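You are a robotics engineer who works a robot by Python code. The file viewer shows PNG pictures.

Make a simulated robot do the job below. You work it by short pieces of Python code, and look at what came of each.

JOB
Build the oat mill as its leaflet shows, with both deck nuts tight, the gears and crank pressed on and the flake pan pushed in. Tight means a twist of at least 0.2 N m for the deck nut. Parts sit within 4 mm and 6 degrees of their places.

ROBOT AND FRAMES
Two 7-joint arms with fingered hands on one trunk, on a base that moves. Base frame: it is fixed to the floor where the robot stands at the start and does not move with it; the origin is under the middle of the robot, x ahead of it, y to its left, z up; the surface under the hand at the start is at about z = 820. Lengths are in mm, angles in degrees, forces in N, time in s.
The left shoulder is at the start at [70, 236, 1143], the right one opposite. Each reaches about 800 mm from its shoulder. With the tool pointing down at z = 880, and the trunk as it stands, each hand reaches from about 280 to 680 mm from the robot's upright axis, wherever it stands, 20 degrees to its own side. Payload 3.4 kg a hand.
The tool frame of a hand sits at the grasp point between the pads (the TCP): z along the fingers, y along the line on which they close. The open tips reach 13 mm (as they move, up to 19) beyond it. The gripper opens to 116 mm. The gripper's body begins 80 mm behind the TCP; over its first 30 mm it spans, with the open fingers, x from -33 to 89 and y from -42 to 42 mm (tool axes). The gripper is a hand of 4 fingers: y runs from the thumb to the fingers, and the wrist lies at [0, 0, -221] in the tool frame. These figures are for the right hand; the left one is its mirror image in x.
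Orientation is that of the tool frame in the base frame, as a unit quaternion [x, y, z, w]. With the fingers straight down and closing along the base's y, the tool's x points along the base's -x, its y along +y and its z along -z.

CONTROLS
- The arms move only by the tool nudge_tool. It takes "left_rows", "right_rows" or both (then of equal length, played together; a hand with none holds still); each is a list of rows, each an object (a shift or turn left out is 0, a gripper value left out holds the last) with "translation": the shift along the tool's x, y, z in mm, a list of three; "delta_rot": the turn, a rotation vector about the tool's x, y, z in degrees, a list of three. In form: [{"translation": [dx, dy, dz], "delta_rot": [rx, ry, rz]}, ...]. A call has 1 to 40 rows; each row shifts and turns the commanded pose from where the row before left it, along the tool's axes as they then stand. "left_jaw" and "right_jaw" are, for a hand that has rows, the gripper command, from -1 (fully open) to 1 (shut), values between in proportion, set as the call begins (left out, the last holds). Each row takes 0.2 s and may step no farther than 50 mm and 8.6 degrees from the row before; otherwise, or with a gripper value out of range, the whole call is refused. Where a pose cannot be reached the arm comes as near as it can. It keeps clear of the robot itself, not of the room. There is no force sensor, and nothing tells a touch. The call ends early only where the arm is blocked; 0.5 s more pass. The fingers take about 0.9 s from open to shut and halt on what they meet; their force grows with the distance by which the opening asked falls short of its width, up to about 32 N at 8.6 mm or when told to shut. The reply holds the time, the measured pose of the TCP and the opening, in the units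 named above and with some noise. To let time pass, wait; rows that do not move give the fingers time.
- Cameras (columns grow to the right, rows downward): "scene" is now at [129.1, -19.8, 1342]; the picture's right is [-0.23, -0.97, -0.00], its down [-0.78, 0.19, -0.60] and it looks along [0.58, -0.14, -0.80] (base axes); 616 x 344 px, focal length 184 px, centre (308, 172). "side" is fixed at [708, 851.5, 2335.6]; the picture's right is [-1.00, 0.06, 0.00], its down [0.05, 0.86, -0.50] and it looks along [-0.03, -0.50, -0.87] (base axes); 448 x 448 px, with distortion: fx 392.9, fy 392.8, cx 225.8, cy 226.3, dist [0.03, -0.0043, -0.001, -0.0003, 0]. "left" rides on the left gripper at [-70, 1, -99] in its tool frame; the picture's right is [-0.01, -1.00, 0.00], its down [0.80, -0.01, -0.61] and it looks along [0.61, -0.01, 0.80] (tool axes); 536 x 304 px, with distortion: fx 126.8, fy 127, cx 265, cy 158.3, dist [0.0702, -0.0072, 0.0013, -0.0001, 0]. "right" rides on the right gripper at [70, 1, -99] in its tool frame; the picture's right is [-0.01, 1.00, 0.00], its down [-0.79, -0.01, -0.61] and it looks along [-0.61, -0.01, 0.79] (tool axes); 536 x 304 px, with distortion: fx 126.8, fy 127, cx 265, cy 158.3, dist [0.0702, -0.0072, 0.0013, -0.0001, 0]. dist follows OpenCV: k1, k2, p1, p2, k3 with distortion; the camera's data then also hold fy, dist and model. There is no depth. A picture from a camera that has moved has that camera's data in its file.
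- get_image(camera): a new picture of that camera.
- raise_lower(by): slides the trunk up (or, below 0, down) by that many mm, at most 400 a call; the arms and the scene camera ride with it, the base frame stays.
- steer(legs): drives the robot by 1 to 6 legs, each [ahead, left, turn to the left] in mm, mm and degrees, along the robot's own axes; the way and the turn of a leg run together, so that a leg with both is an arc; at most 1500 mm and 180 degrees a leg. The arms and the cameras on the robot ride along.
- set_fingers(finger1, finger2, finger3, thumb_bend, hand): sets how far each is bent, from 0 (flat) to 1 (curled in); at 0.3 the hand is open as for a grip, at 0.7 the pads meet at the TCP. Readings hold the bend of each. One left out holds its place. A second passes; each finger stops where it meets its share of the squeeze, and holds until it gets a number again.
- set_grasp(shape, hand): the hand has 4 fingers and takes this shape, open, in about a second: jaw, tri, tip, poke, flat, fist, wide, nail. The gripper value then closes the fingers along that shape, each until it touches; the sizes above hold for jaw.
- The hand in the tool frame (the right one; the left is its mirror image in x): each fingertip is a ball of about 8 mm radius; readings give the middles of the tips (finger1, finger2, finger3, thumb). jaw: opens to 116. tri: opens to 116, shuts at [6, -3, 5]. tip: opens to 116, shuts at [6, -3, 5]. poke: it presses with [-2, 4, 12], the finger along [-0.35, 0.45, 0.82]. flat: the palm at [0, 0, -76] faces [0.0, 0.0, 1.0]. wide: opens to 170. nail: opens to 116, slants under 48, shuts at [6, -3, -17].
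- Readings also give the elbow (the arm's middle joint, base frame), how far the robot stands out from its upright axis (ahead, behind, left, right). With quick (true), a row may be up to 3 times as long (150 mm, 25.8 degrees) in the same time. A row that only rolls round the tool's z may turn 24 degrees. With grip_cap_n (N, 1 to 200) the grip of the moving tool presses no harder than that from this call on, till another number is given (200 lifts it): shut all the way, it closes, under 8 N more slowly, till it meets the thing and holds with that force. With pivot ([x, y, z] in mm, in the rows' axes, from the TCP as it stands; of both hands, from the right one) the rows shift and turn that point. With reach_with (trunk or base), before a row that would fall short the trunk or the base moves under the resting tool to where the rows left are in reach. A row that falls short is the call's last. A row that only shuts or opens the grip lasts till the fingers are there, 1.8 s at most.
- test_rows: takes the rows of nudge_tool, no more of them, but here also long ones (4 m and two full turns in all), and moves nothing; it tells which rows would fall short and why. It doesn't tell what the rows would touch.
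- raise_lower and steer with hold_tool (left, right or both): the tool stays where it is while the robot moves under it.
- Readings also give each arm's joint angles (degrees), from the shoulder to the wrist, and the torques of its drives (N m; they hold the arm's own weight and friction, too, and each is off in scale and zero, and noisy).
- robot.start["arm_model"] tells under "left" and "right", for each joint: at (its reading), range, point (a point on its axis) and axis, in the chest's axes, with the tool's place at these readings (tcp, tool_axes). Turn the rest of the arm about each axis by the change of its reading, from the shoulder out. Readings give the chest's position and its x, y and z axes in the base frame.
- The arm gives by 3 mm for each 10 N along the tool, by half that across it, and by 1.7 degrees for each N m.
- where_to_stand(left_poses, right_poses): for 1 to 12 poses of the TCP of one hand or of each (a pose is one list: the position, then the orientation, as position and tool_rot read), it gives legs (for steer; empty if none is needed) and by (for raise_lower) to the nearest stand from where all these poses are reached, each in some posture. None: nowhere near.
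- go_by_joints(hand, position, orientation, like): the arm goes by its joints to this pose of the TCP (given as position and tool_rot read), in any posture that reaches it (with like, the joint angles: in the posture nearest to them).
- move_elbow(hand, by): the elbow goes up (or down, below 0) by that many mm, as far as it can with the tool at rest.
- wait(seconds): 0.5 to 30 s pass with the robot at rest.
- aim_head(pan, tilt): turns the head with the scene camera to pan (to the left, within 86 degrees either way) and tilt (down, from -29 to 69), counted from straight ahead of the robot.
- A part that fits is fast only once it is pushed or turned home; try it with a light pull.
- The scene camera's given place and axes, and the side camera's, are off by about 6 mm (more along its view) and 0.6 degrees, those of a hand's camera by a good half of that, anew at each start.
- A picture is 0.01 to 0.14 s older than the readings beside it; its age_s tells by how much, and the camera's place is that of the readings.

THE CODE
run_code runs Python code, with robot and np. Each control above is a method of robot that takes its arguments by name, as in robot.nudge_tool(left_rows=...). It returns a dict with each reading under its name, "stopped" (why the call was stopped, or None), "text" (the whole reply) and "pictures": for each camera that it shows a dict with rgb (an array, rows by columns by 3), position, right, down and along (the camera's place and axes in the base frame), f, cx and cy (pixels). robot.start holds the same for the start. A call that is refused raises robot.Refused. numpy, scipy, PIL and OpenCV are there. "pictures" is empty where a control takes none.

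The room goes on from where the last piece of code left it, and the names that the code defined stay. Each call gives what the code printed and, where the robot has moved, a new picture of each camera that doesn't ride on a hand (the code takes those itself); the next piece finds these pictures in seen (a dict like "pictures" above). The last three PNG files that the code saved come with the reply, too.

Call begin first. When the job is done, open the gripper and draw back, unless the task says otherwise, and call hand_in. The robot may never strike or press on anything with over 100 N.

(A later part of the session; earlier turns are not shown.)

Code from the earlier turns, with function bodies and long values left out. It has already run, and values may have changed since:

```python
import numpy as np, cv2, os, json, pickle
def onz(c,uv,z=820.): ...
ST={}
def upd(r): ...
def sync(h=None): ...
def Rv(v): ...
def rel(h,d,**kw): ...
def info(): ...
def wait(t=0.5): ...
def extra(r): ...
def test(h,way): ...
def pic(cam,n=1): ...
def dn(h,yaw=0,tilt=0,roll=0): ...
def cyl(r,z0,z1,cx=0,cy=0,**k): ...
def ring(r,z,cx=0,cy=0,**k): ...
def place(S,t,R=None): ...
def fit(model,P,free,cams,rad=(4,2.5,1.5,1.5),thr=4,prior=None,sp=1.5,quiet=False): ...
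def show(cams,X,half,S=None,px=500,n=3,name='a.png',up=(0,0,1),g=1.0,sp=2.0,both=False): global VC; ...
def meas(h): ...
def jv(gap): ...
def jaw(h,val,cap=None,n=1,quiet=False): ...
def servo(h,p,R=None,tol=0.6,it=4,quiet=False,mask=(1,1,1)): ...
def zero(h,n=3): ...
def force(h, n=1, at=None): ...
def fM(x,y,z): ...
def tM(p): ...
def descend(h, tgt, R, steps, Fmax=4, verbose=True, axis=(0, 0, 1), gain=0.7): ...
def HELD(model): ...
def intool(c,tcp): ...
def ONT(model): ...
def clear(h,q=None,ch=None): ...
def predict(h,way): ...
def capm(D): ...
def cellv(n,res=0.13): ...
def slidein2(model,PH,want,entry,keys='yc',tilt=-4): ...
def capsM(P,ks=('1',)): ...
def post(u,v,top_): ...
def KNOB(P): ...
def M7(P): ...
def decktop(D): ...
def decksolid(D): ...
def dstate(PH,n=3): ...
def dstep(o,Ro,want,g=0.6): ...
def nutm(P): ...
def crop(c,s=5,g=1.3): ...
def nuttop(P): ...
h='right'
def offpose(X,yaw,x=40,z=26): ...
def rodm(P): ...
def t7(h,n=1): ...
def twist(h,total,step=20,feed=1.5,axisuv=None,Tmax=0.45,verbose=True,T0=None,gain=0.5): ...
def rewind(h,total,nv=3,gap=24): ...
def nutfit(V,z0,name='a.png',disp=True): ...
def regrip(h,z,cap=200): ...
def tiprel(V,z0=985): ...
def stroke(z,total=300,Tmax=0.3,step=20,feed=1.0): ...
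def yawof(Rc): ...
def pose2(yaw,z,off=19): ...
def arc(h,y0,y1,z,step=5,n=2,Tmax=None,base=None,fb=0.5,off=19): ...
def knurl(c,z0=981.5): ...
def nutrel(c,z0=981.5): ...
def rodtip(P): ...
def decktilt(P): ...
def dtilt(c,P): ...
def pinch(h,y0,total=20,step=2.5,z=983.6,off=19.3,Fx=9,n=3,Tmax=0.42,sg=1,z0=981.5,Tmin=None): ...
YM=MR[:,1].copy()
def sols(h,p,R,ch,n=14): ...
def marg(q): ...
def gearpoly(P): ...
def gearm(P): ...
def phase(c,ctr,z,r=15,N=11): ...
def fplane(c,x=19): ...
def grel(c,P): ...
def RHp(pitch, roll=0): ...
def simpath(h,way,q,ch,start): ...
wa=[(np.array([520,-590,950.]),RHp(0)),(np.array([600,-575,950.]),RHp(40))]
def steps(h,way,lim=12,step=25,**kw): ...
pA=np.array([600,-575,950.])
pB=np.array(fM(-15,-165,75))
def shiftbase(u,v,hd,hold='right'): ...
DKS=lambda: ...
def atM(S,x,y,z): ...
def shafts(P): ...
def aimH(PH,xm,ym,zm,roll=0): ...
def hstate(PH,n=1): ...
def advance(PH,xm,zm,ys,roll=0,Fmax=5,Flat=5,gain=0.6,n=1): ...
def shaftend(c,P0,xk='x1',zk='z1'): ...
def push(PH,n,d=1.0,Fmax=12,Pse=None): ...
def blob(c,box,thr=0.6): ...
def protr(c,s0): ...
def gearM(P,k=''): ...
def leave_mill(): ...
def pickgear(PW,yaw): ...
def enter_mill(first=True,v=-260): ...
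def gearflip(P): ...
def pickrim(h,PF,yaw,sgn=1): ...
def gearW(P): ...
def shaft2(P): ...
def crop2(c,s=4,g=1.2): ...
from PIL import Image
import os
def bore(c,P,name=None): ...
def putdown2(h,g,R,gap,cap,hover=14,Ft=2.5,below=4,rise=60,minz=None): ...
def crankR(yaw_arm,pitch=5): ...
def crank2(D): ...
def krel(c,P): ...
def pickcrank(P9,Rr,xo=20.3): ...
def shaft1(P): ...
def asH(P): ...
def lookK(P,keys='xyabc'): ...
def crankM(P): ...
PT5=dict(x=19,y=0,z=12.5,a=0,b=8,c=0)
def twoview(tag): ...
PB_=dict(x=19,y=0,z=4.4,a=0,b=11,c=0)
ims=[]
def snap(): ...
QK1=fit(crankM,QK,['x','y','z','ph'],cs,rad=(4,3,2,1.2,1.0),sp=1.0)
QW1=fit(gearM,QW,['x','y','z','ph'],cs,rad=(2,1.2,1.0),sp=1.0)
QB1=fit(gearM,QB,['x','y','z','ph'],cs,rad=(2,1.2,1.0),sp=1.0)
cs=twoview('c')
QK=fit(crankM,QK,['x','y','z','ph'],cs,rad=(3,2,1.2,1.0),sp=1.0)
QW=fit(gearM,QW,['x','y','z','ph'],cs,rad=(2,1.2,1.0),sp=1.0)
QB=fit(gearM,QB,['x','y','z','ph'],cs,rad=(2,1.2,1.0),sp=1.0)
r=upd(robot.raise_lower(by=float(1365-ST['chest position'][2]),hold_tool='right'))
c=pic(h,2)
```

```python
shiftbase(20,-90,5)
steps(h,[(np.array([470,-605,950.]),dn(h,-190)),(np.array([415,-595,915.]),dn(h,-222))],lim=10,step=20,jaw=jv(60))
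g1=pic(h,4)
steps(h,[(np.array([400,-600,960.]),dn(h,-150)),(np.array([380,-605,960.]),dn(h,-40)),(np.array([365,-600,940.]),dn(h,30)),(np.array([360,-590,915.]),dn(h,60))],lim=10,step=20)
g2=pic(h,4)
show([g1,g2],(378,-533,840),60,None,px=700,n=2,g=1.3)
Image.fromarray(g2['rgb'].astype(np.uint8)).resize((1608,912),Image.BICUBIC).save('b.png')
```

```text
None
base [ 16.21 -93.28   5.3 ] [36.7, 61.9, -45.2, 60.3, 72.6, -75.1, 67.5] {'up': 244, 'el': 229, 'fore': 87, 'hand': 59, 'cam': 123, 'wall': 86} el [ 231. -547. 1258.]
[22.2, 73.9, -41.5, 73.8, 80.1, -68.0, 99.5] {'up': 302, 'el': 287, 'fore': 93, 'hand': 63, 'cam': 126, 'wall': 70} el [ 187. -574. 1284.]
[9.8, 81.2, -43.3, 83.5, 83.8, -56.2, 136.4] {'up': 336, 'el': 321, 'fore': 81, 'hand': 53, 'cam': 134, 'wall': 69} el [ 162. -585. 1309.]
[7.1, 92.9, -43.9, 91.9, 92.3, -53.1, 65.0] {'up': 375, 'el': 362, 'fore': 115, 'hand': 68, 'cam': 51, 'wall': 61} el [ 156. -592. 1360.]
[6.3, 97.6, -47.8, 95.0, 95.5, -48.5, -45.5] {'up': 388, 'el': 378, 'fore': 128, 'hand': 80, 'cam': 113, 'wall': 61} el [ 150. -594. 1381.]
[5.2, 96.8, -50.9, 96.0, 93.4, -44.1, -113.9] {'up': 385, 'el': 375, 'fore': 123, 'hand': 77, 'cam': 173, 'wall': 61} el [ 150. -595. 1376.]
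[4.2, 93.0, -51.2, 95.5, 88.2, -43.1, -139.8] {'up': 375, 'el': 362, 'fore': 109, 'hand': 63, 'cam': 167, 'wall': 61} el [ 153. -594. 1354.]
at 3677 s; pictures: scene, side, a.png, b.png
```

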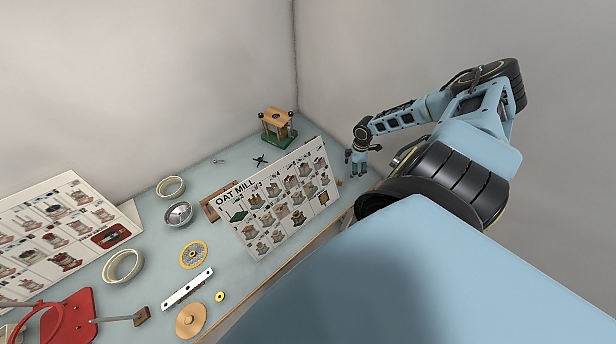

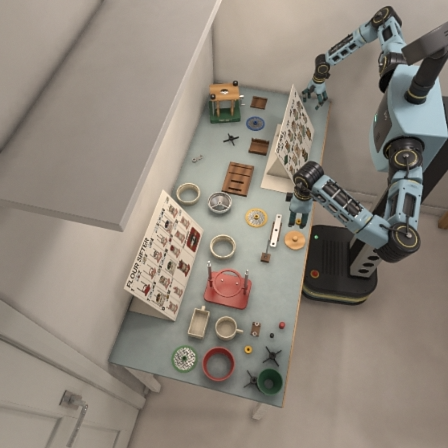

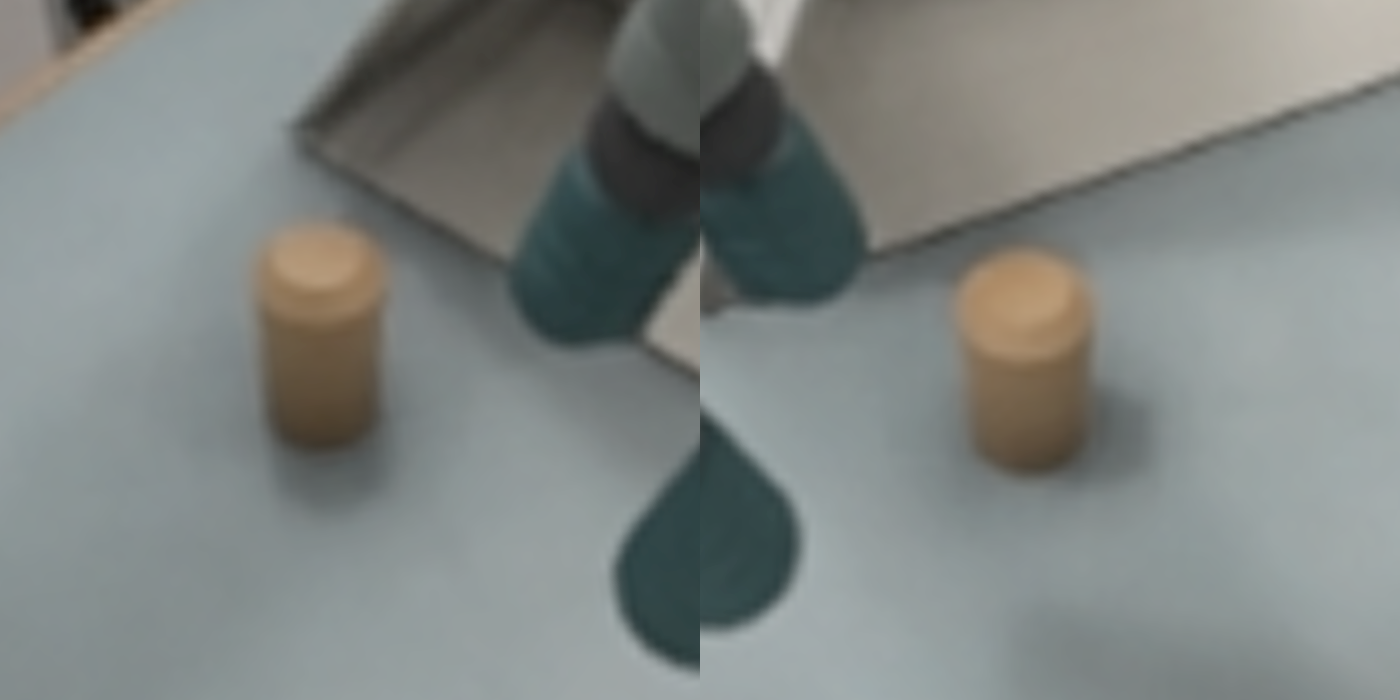

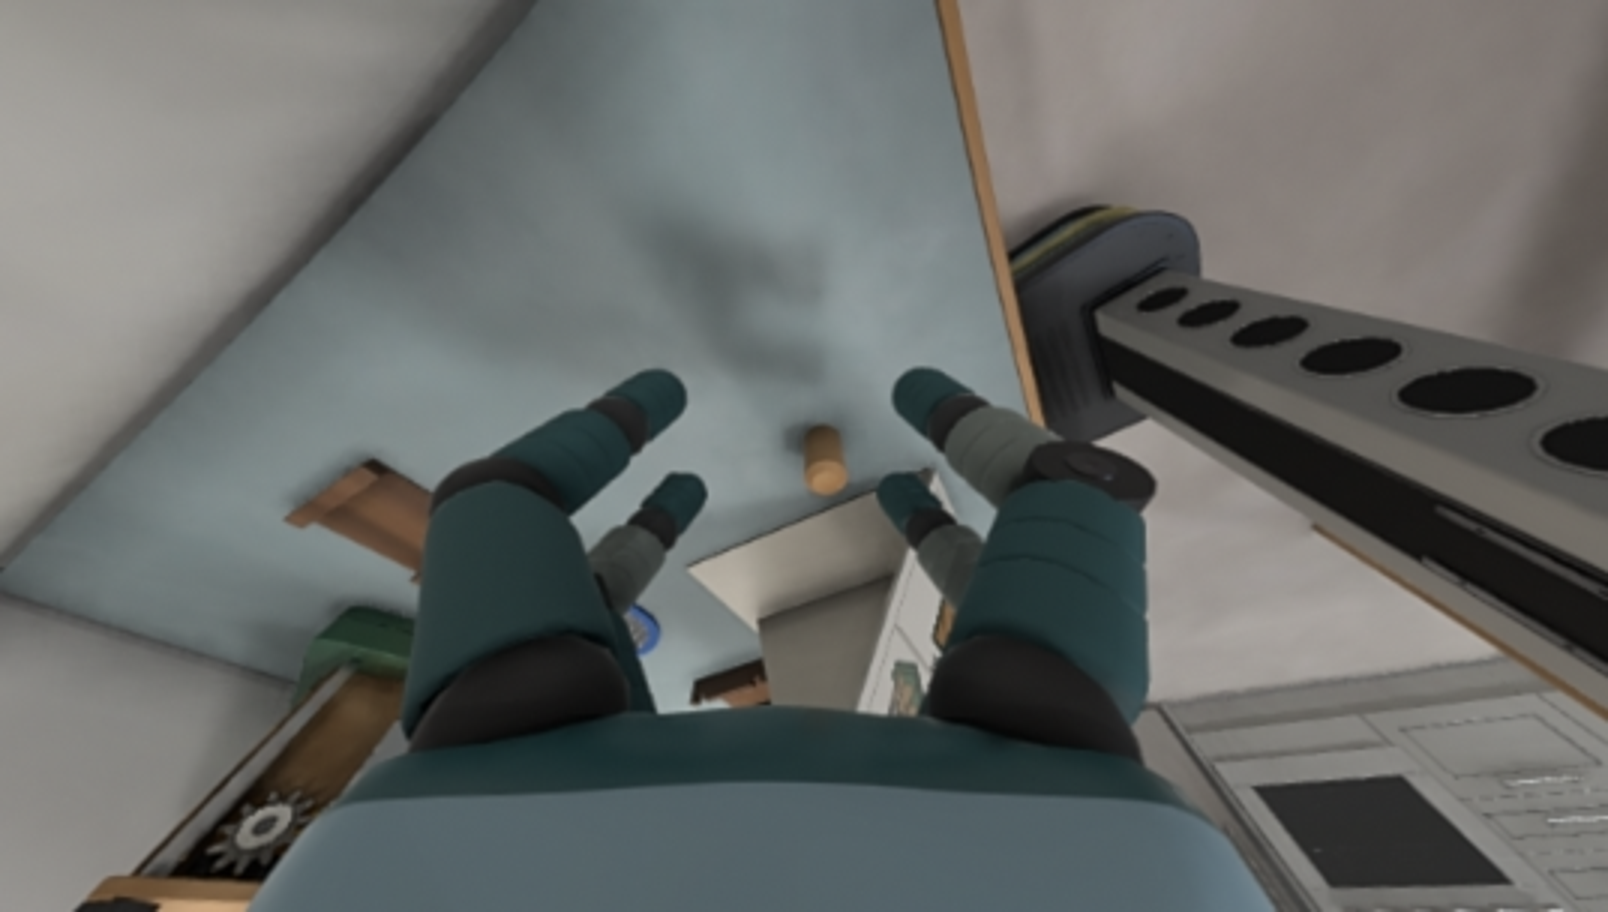

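```python
def wg(D): return [cyl(D['r'],0,D['H1']),ring(D['rt'],D['H'])]
WG=ONT(wg);WGH=HELD(wg)
PWg=dict(u=378,v=-533,z=820.6,yaw=0,r=11,H1=36,rt=7.5,H=40)
PWg=fit(WG,PWg,['u','v','r','H1','rt','H'],[g1,g2],rad=(3,2,1.2,1.0),sp=1.0)
show([g1,g2],(378,-533,840),40,WG(PWg),px=600,n=2,g=1.3)
print(onz(g2,((690-1)/3,(568-1)/3),822),onz(g2,((928-1)/3,(470-1)/3),822))
for yw,lean in ((90,15),(80,15),(75,12)):
    R=dn(h,yw)@Rv([0,-lean,0]);g=np.array([PWg['u'],PWg['v'],846])-R@np.array([-19,0,4.4]);print(g,R[:,2])
    way=[(g+[0,-10,60],R),(g,R)];test(h,way);predict(h,way)
```

```text
fit u=372.9(0.3) v=-534.5(0.4) r=10.7(0.2) H1=37.0(0.7) rt=7.2(0.4) H=41.4(0.7) n 375 med 0.07
[ 514.2 -485.6  822. ] [ 327.19 -482.59  822.  ]
[ 372.86 -554.03  845.33] [ 0.    0.26 -0.97]
right hand would fall short: row 1, 2 (row 1: joint 7 at its end (1 is at the shoulder); short by 12.0 mm and 13.0 degrees; another posture of the arm reaches the last pose; with reach_with the robot looks for a place from which the rows are in reach)
predict False [  22.   80.  -71.   86.   90.  -38. -170.] {'up': 328, 'el': 312, 'fore': 68, 'hand': 13, 'cam': 117, 'wall': 61}
[ 369.48 -553.73  845.33] [ 0.04  0.25 -0.97]
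right hand would fall short: row 1, 2 (row 1: joint 7 at its end (1 is at the shoulder); short by 8.0 mm and 7.0 degrees; another posture of the arm reaches the last pose; with reach_with the robot looks for a place from which the rows are in reach)
predict False [ -11.   76.  -32.   83.   90.  -43. -170.] {'up': 338, 'el': 323, 'fore': 83, 'hand': 23, 'cam': 127, 'wall': 61}
[ 367.82 -553.37  846.35] [ 0.05  0.2  -0.98]
right hand would fall short: row 2 (row 2: joint 3, 7 at its end (1 is at the shoulder); short by 51.0 mm and 0.0 degrees; another posture of the arm reaches the last pose; with reach_with the robot looks for a place from which the rows are in reach)
predict False [ -15.   73.  -25.   82.   90.  -45. -170.] {'up': 340, 'el': 325, 'fore': 89, 'hand': 29, 'cam': 133, 'wall': 61}
at 3677 s; pictures: scene, side, a.png
```

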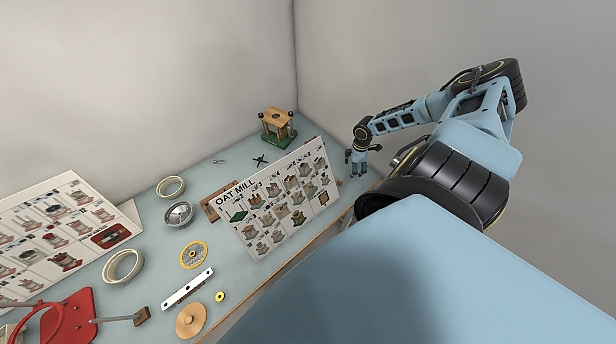

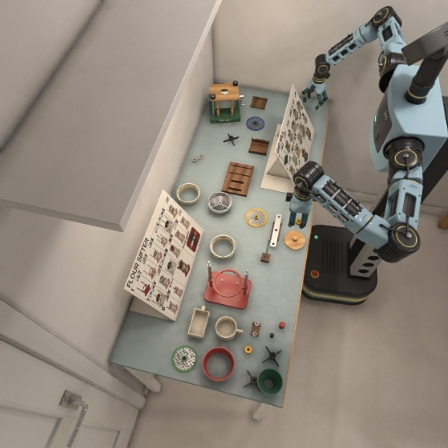

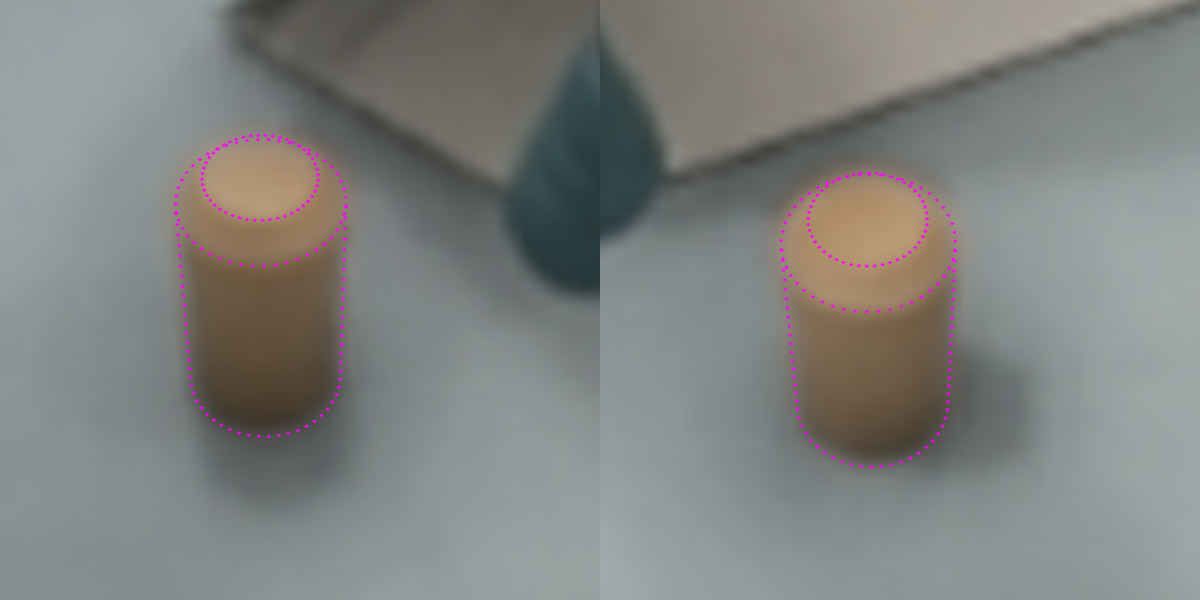

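```python
Rw=dn(h,55)@Rv([0,-10,0]);gw=np.array([PWg['u'],PWg['v'],849])-Rw@np.array([-19,0,4.4])
way=[(gw+[-3,-12,70],Rw),(gw+[0,0,35],Rw)];test(h,way+[(gw,Rw)]);predict(h,way+[(gw,Rw)])
steps(h,way,lim=8,step=12,jaw=jv(32),cap=200)
servo(h,gw+[0,0,32],Rw,tol=0.7);zero(h)
g3=pic(h,4)
PW1=fit(WG,PWg,['u','v'],[g3],rad=(2,1.2,1.0),sp=1.0)
PW2=fit(WG,PW1,['u','v','r','H1','rt','H'],[g1,g2,g3],rad=(1.5,1.2,1.0),sp=1.0)
show([g3],(373,-534,845),60,WG(PW1),px=700,n=1,g=1.3,both=True)
```

```text
every row is in reach
predict True [   2.   82.  -54.   87.   95.  -32. -146.] {'up': 345, 'el': 330, 'fore': 94, 'hand': 29, 'cam': 131, 'wall': 61}
[3.6, 97.8, -56.2, 98.5, 105.7, -30.8, -148.4] {'up': 388, 'el': 378, 'fore': 133, 'hand': 61, 'cam': 164, 'wall': 61} el [ 148. -595. 1377.]
[3.1, 89.7, -54.7, 94.7, 96.2, -31.8, -142.0] {'up': 366, 'el': 351, 'fore': 105, 'hand': 34, 'cam': 137, 'wall': 62} el [ 148. -593. 1340.]
servo right [ 361.97 -550.79  881.41] e [-0.28  0.3   0.63] [-0.05  0.45  0.2 ] n 4
fit u=371.7(0.3) v=-535.9(0.3) n 182 med 0.1
fit u=372.8(0.2) v=-534.6(0.3) r=10.8(0.2) H1=36.5(0.7) rt=7.2(0.4) H=40.9(0.7) n 538 med 0.11
at 3682 s; pictures: scene, side, a.png
```

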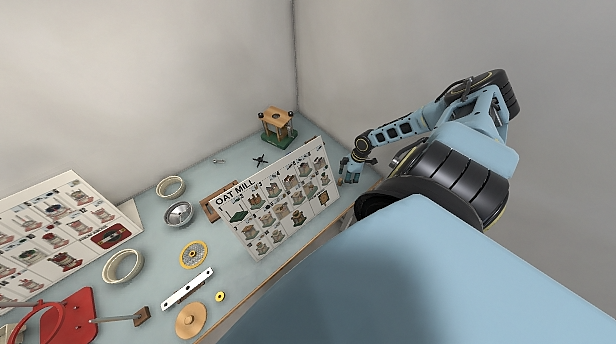

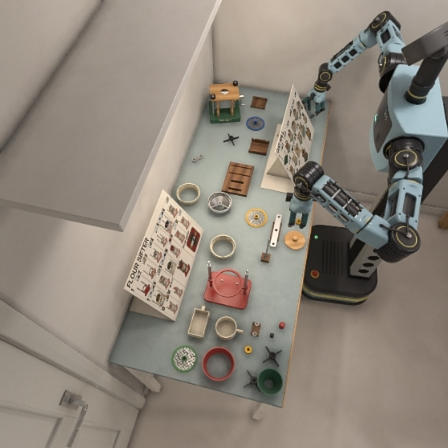

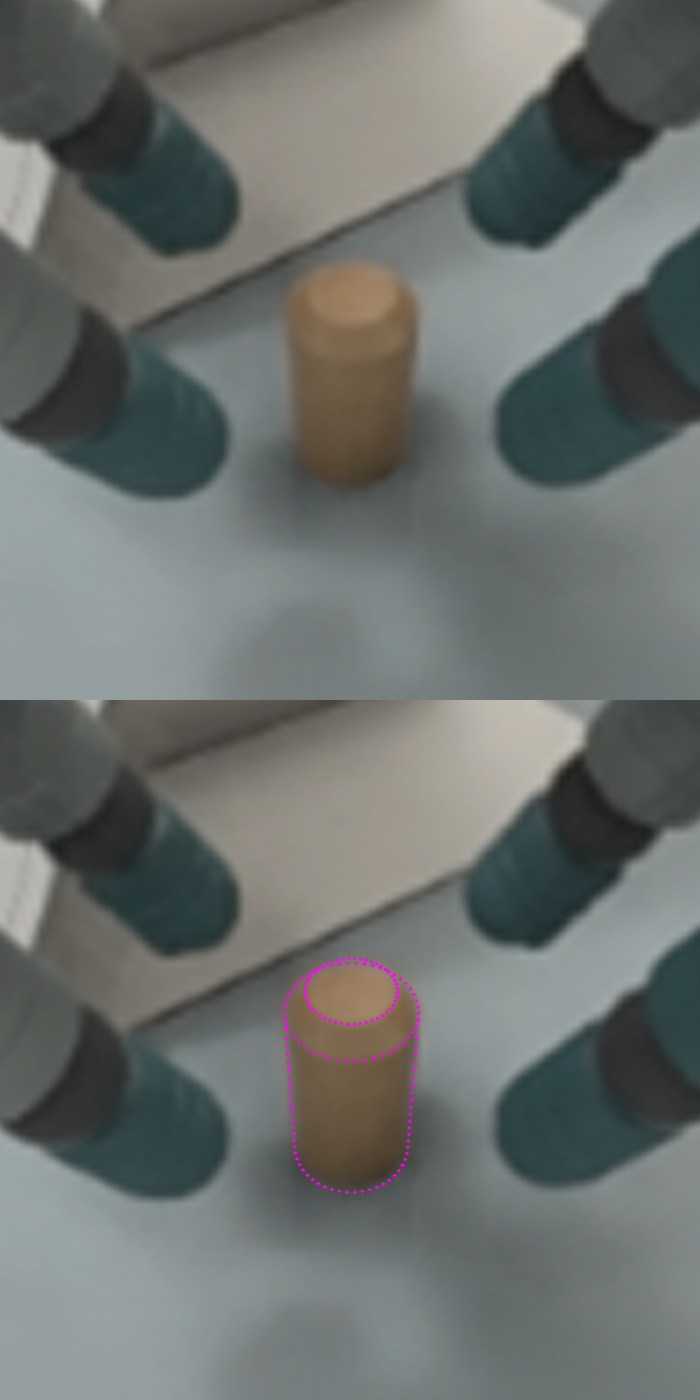

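```python
gw=np.array([(PW1['u']+PW2['u'])/2,(PW1['v']+PW2['v'])/2,849])-Rw@np.array([-19,0,4.4])
ok=descend(h,gw,Rw,[22,14,8,3,0],Fmax=5,gain=0.6,verbose=False);print(ok,clear(h))
for i in range(5):
    c=pic(h,3);Q=fit(WG,PW2,['u','v'],[c],rad=(2,1.2,1.0),sp=1.0,quiet=True);p,R=c['tcp'];r=R.T@(np.array([Q['u'],Q['v'],849])-p);print(r,force(h))
    e=r-np.array([-18.9,0,4.4])
    if np.linalg.norm(e[:2])<0.5: break
    e[2]=0;rel(h,0.7*(R@e),step=2)
jaw(h,jv(23),cap=7);jaw(h,1,cap=7);jaw(h,1,cap=10)
m=meas(h);PGp={k:PW2[k] for k in ['r','H1','rt','H']};t=m[1].T@(np.array([Q['u'],Q['v'],820.6])-m[0]);PGp.update(x=t[0],y=t[1],z=t[2],a=0,b=0,c=0,R0=m[1].T);print(t)
def refitG(P,c,keys='xyab',pr=3):
    return fit(WGH,P,list(keys),[intool(c,c['tcp'])],rad=(2.5,1.5,1.2),prior={k:pr for k in keys},sp=1.0)
c0=pic(h,3);PG0=refitG(PGp,c0)
rel(h,(0,0,12),step=3);wait(0.5)
c=pic(h,3);PG1=refitG(PG0,c);print(ST['right_fingertips'])
show([intool(c0,c0['tcp']),intool(c,c['tcp'])],(-16,0,12),40,WGH(PG1),px=600,n=2,both=True,g=1.3,up=(1,0,0))
```

```text
True {'up': 346, 'el': 331, 'fore': 96, 'hand': 28, 'cam': 131, 'wall': 67}
[-18.12   0.71   4.46] [-0.62 -0.07  2.16]
[-20.55  -0.67   4.95] [ 0.35 -0.4  -0.74]
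[-18.58   0.7    3.49] [-0.37 -0.56  0.26]
[-18.22   0.74   2.93] [ 0.27 -0.18 -1.54]
[-18.68  -0.59   3.36] [ 0.25 -0.4  -0.36]
right jaw 0.6 gap 23.4 tips [[19.1, 20.6, 3.3], [-18.6, 20.3, 5.1], [-19.1, -19.0, 4.3], [18.6, -20.4, 5.0]]
right jaw 1 gap 4.7 tips [[18.7, 7.1, 4.5], [-18.9, 16.5, 4.2], [-18.3, -16.3, 3.6], [19.3, -5.0, 4.4]]
right jaw 1 gap 4.6 tips [[18.7, 7.1, 4.5], [-18.4, 15.8, 4.3], [-18.3, -16.3, 3.6], [19.1, -3.9, 4.4]]
[-14.8   -0.01  31.45]
fit x=-14.6(1.2) y=0.3(0.5) a=0.6(1.0) b=1.0(2.0) n 109 med 0.11
fit x=-15.1(1.2) y=0.4(0.4) a=0.3(0.8) b=0.3(1.9) n 118 med 0.14
[[18.7, 7.1, 4.5], [-18.4, 15.8, 4.3], [-18.3, -16.3, 3.6], [19.1, -3.9, 4.4]]
at 3694 s; pictures: scene, side, a.png
```

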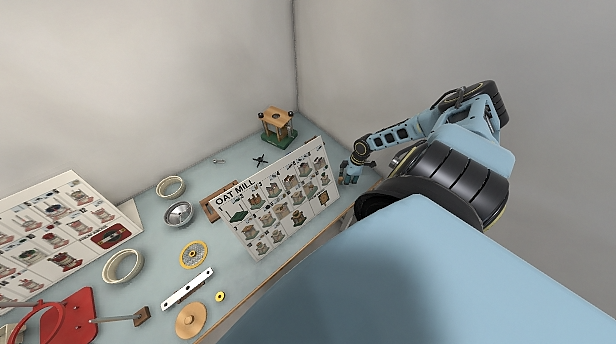

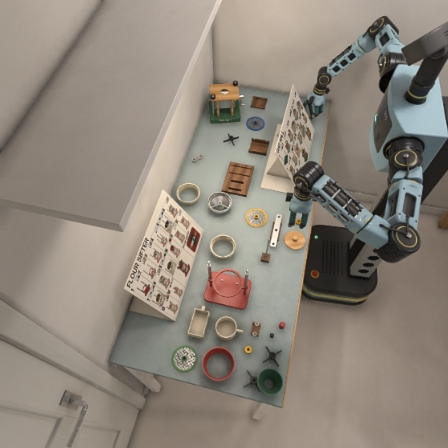

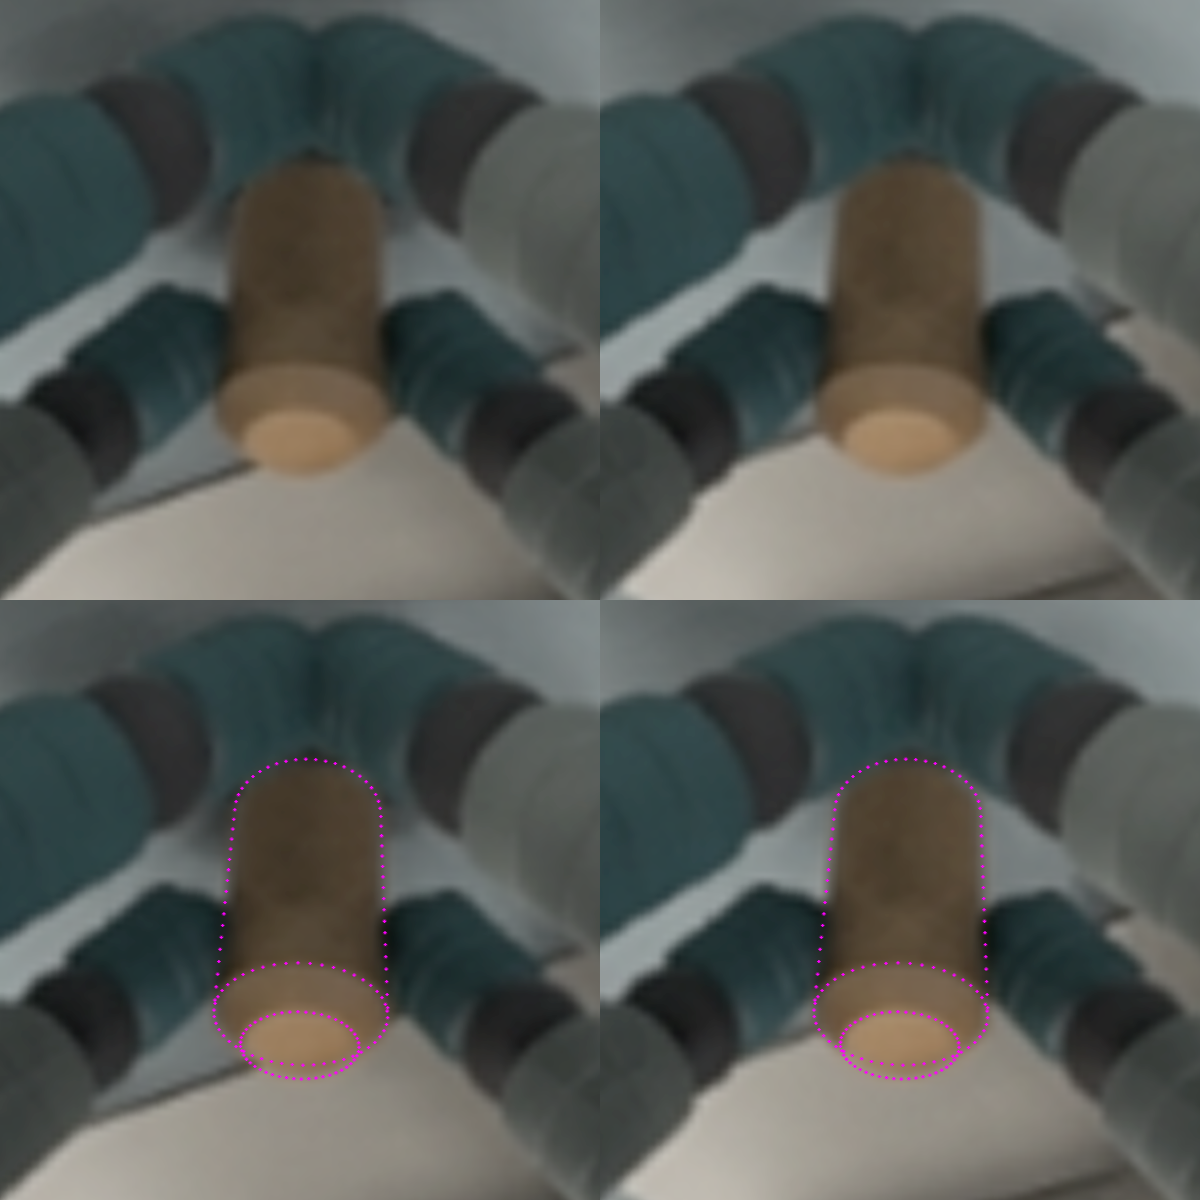

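```python
steps(h,[(gw+[0,-5,35],Rw),(np.array([370,-600,925.]),dn(h,45)),(np.array([400,-608,940.]),dn(h,-40)),(np.array([460,-610,945.]),dn(h,-110)),(np.array([520,-592,950.]),RHp(0))],lim=10,step=25)
c=pic(h,2);PG1=refitG(PG1,c)
shiftbase(40,-135,0)
steps(h,wa[1:],lim=8)
r=upd(robot.raise_lower(by=float(1224-ST['chest position'][2]),hold_tool='right'));print(extra(r));wait();sync()
c=pic(h,2);PG1=refitG(PG1,c)
pB2=np.array(fM(-13,-175,62))
steps(h,[(pA+(pB2-pA)*t,RHp(40+40*t)) for t in (0.25,0.5,0.75,1.0)],lim=8)
c=pic(h,3);PG1=refitG(PG1,c);print(ST['right_fingertips'])
PAg=asH(PG1);print(PAg)
predict(h,[aimH(PAg,-13,-115,34),aimH(PAg,-13,-86,34)])
p,R=c['tcp'];show([c],fM(-13,-130,45),75,crankM(QK)+place(WGH(PG1),p,R),px=800,n=1,both=True,g=1.4)
```

```text
[2.3, 89.8, -54.3, 93.2, 98.9, -31.4, -145.3] {'up': 366, 'el': 352, 'fore': 111, 'hand': 41, 'cam': 144, 'wall': 62} el [ 149. -594. 1339.]
[5.5, 92.9, -50.3, 92.4, 92.0, -45.1, -130.3] {'up': 375, 'el': 361, 'fore': 115, 'hand': 73, 'cam': 173, 'wall': 61} el [ 152. -594. 1358.]
[8.3, 89.9, -46.2, 88.7, 91.1, -52.2, -46.1] {'up': 366, 'el': 351, 'fore': 109, 'hand': 71, 'cam': 92, 'wall': 62} el [ 155. -594. 1346.]
[19.3, 74.8, -39.9, 74.5, 80.5, -67.1, 19.2] {'up': 307, 'el': 292, 'fore': 94, 'hand': 67, 'cam': 33, 'wall': 67} el [ 181. -575. 1289.]
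[33.6, 61.3, -40.8, 61.0, 70.4, -75.7, 67.3] {'up': 244, 'el': 228, 'fore': 85, 'hand': 58, 'cam': 121, 'wall': 86} el [ 229. -543. 1255.]
fit x=-16.1(1.4) y=0.4(0.4) a=-0.0(0.9) b=0.3(2.0) n 117 med 0.17
 None
base [  35.34 -139.18   -0.2 ] [34.9, 56.4, -42.9, 71.2, 64.9, -79.0, 76.0] {'up': 254, 'el': 238, 'fore': 87, 'hand': 57, 'cam': 120, 'wall': 66} el [ 221. -589. 1242.]
[16.9, 57.0, -28.7, 73.0, 80.8, -37.0, 59.6] {'up': 281, 'el': 266, 'fore': 84, 'hand': 69, 'cam': 125, 'wall': 56} el [ 179. -594. 1218.]

fit x=-16.2(1.1) y=0.4(0.5) a=-0.2(1.1) b=0.5(2.0) n 104 med 0.17
[9.1, 72.8, -20.0, 91.0, 90.9, -32.0, 66.9] {'up': 283, 'el': 270, 'fore': 86, 'hand': 70, 'cam': 115, 'wall': 24} el [ 151. -631. 1143.]
[1.8, 67.1, -14.8, 89.6, 99.1, -21.7, 52.6] {'up': 277, 'el': 262, 'fore': 81, 'hand': 69, 'cam': 109, 'wall': 34} el [ 141. -620. 1113.]
[-1.9, 52.6, -4.3, 85.3, 109.3, -22.8, 28.8] {'up': 248, 'el': 233, 'fore': 78, 'hand': 70, 'cam': 108, 'wall': 58} el [ 132. -589. 1058.]
[0.5, 35.8, 5.4, 77.7, 116.4, -30.1, 4.8] {'up': 206, 'el': 190, 'fore': 62, 'hand': 70, 'cam': 110, 'wall': 64} el [ 138. -537. 1008.]
fit x=-15.9(1.3) y=0.3(0.5) a=0.3(1.0) b=1.3(2.3) n 103 med 0.18
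[[18.7, 7.1, 4.5], [-19.2, 14.8, 3.7], [-18.3, -16.3, 3.6], [19.1, -3.9, 4.4]]
{'x': -15.860744785512562, 'y': 0.25671146019710045, 'z': np.float64(31.453847610277272), 'a': np.float64(0.3055758715103157), 'b': np.float64(11.356071057794608), 'c': 0}
predict True [ 16.  33.  -3.  64. 113. -30.   4.] {'up': 153, 'el': 137, 'fore': 31, 'hand': 74, 'cam': 132, 'wall': 72}
at 3715 s; pictures: scene, side, a.png
```

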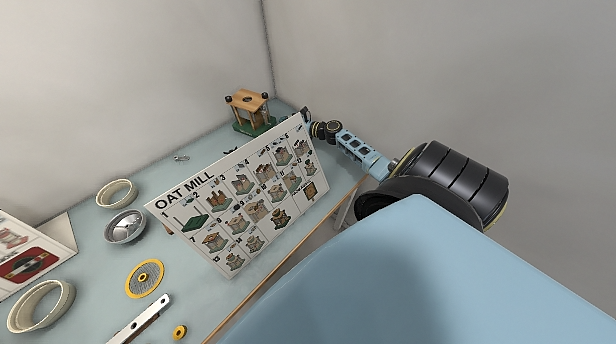

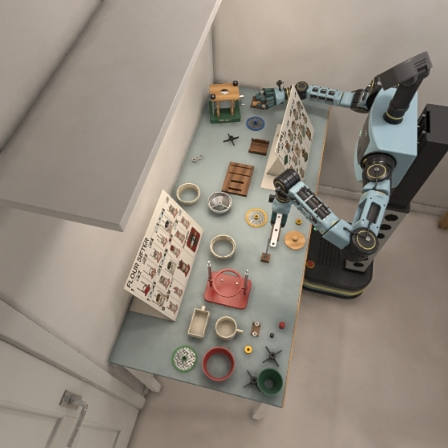

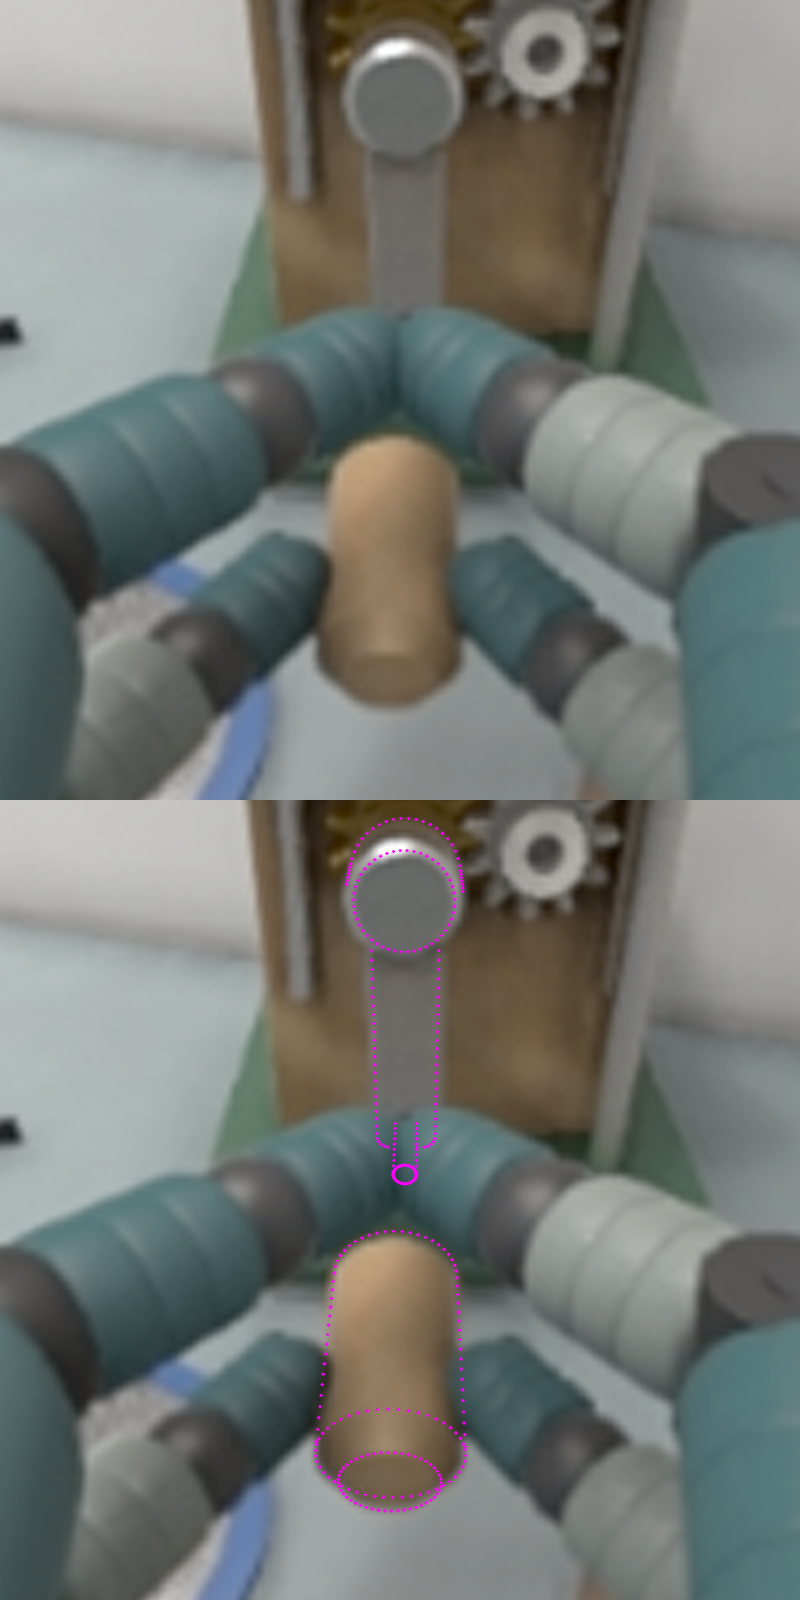

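```python
steps(h,[aimH(PAg,-13,-128,34)],lim=8,step=10)
advance(PAg,-13,34,[-122,-117,-115],Fmax=90,Flat=90,gain=0.7)
def lookG(P,keys='xyab'):
    c=pic(h,4)
    P=fit(WGH,P,list(keys),[intool(c,c['tcp'])],rad=(1.5,1.2,1.0),prior={k:3 for k in keys},sp=0.7)
    Qk=fit(crankM,QK,['x','z','ph'],[c],rad=(2,1.2,1.0),sp=1.0)
    p,R=c['tcp'];X=np.array(tM(p+R@np.array([P['x'],P['y'],P['z']])));a=np.radians(Qk['ph'])
    pin=np.array([Qk['x']+54.7*np.sin(a),Qk['z']-54.7*np.cos(a)]);print('pin',pin,'bore',X,'diff',X[[0,2]]-pin)
    return c,P,Qk
c,PG2,Qk=lookG(PG1);print(ST['right_joint angles'],clear(h))
p,R=c['tcp'];show([c],fM(-13,-112,55),55,crankM(Qk)+place(WGH(PG2),p,R),px=900,n=1,both=True,g=1.4)
```

```text
[5.2, 35.0, 2.4, 73.7, 114.9, -29.9, 5.3] {'up': 189, 'el': 173, 'fore': 52, 'hand': 70, 'cam': 122, 'wall': 70} el [ 155. -532. 1008.]
y -122 front [ -13.34 -121.8    34.55] F [  1.81 -15.25  -2.98] cmd -1.2
y -117 front [ -11.69 -117.11   32.88] F [  1.54 -16.12  -2.4 ] cmd -1.0
y -115 front [ -12.97 -115.83   33.54] F [  2.02 -15.49  -2.65] cmd -0.2
fit x=-16.0(1.0) y=0.2(0.4) a=0.4(0.9) b=1.2(1.8) n 142 med 0.14
fit x=-13.0(0.2) z=87.7(0.3) ph=3.9(0.8) n 136 med 0.2
pin [-9.26 33.16] bore [ -13.06 -115.86   33.39] diff [-3.8   0.23]
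[8.2, 34.9, 0.4, 71.5, 113.5, -29.5, 6.2] {'up': 180, 'el': 164, 'fore': 47, 'hand': 71, 'cam': 129, 'wall': 74}
at 3718 s; pictures: scene, side, a.png
```

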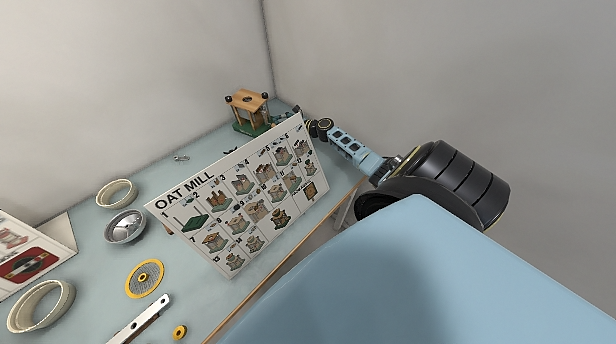

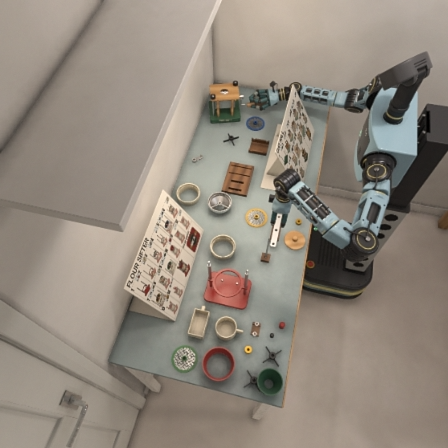

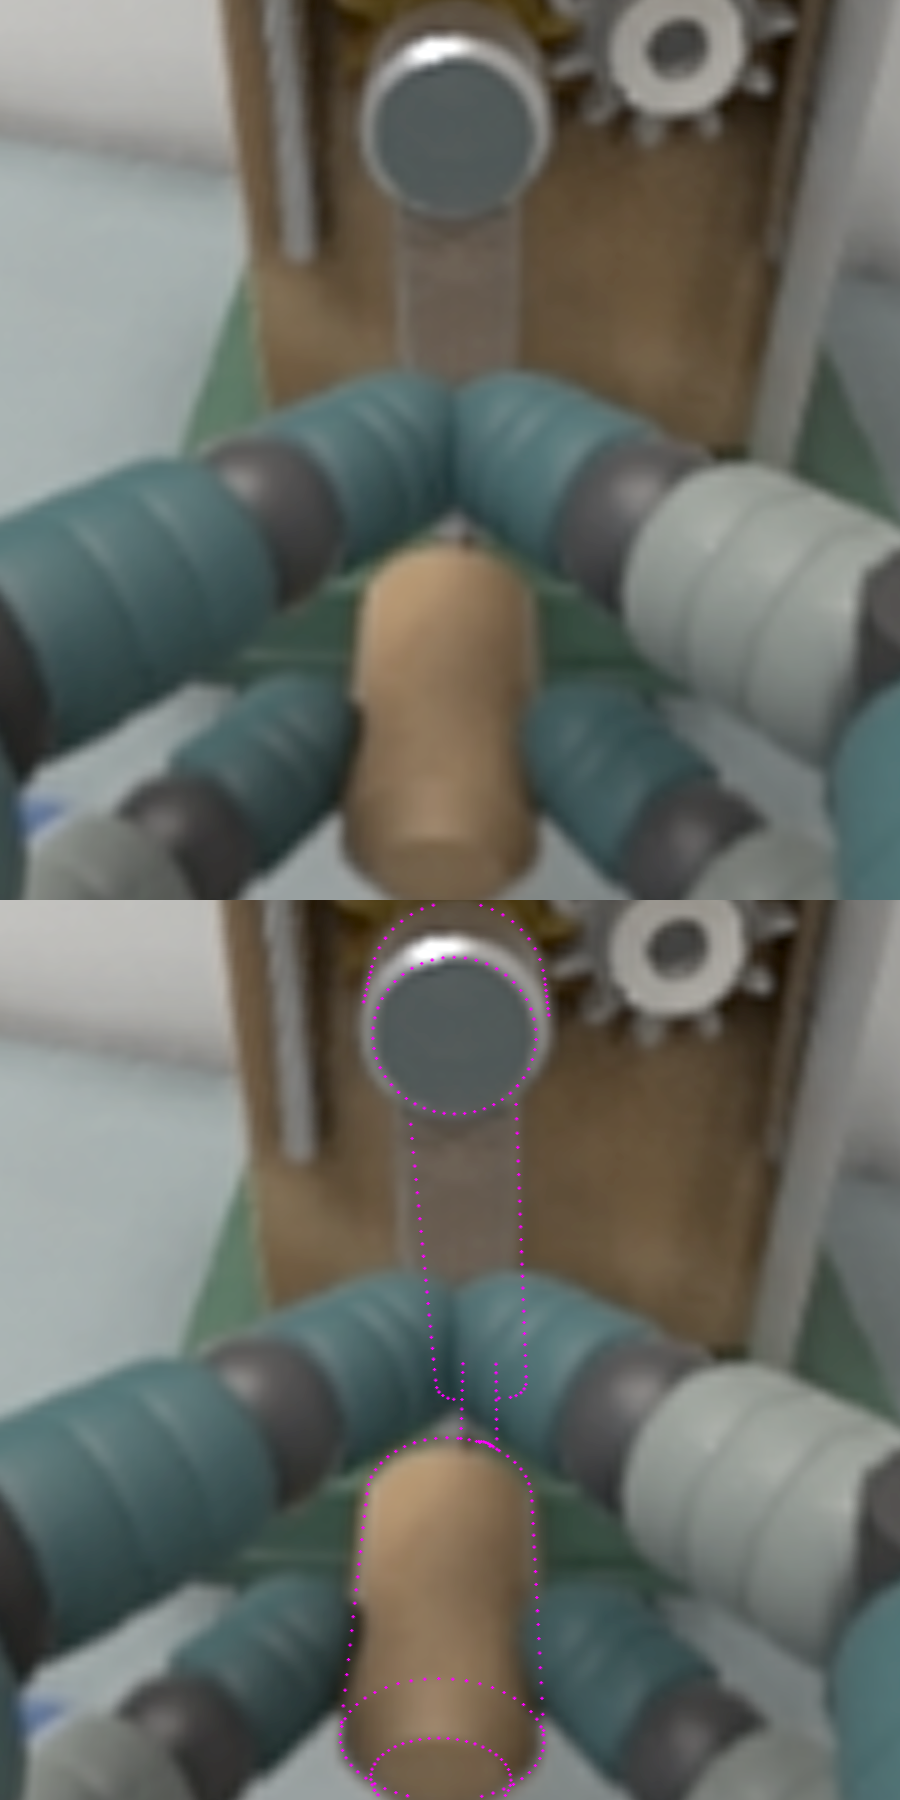

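```python
PAg=asH(PG2);zero(h)
ok=advance(PAg,-12.6,34.2,[-112,-109.5,-107.5,-106,-104.5,-103,-101.5],Fmax=4.5,Flat=3,gain=0.6,n=2)
c,PG3,Qk=lookG(PG2,'xyzab');print(ST['right_fingertips'])
p,R=c['tcp'];show([c],fM(-13,-105,52),55,crankM(QK)+place(WGH(PG2),p,R),px=900,n=1,both=True,g=1.4)
```

```text
y -112 front [ -13.89 -112.15   32.98] F [-0.34 -1.04  0.43] cmd -0.4
y -109.5 front [ -12.83 -109.56   35.06] F [-0.25 -1.51  0.31] cmd -0.4
y -107.5 front [ -12.34 -107.37   35.07] F [-0.38 -1.54  0.34] cmd -0.5
y -106 front [ -13.17 -106.39   33.38] F [-0.1  -1.26  0.12] cmd -0.0
y -104.5 front [ -12.49 -104.25   34.14] F [-0.28 -1.96  0.47] cmd -0.6
y -103 front [ -13.04 -104.21   33.42] F [-0.   -1.73  0.24] cmd 0.6
y -101.5 front [ -13.61 -100.46   35.74] F [-0.07 -0.82  0.04] cmd -0.2
fit x=-16.1(1.8) y=0.1(0.5) z=31.4(1.6) a=0.4(1.0) b=1.1(1.8) n 134 med 0.12
fit x=-13.9(0.2) z=88.4(0.3) ph=3.2(0.9) n 141 med 0.21
pin [-10.91  33.82] bore [ -13.61 -100.73   35.56] diff [-2.71  1.74]
[[18.7, 7.1, 4.5], [-19.2, 14.8, 3.7], [-18.3, -16.3, 3.6], [19.1, -3.9, 4.4]]
at 3727 s; pictures: scene, side, a.png
```

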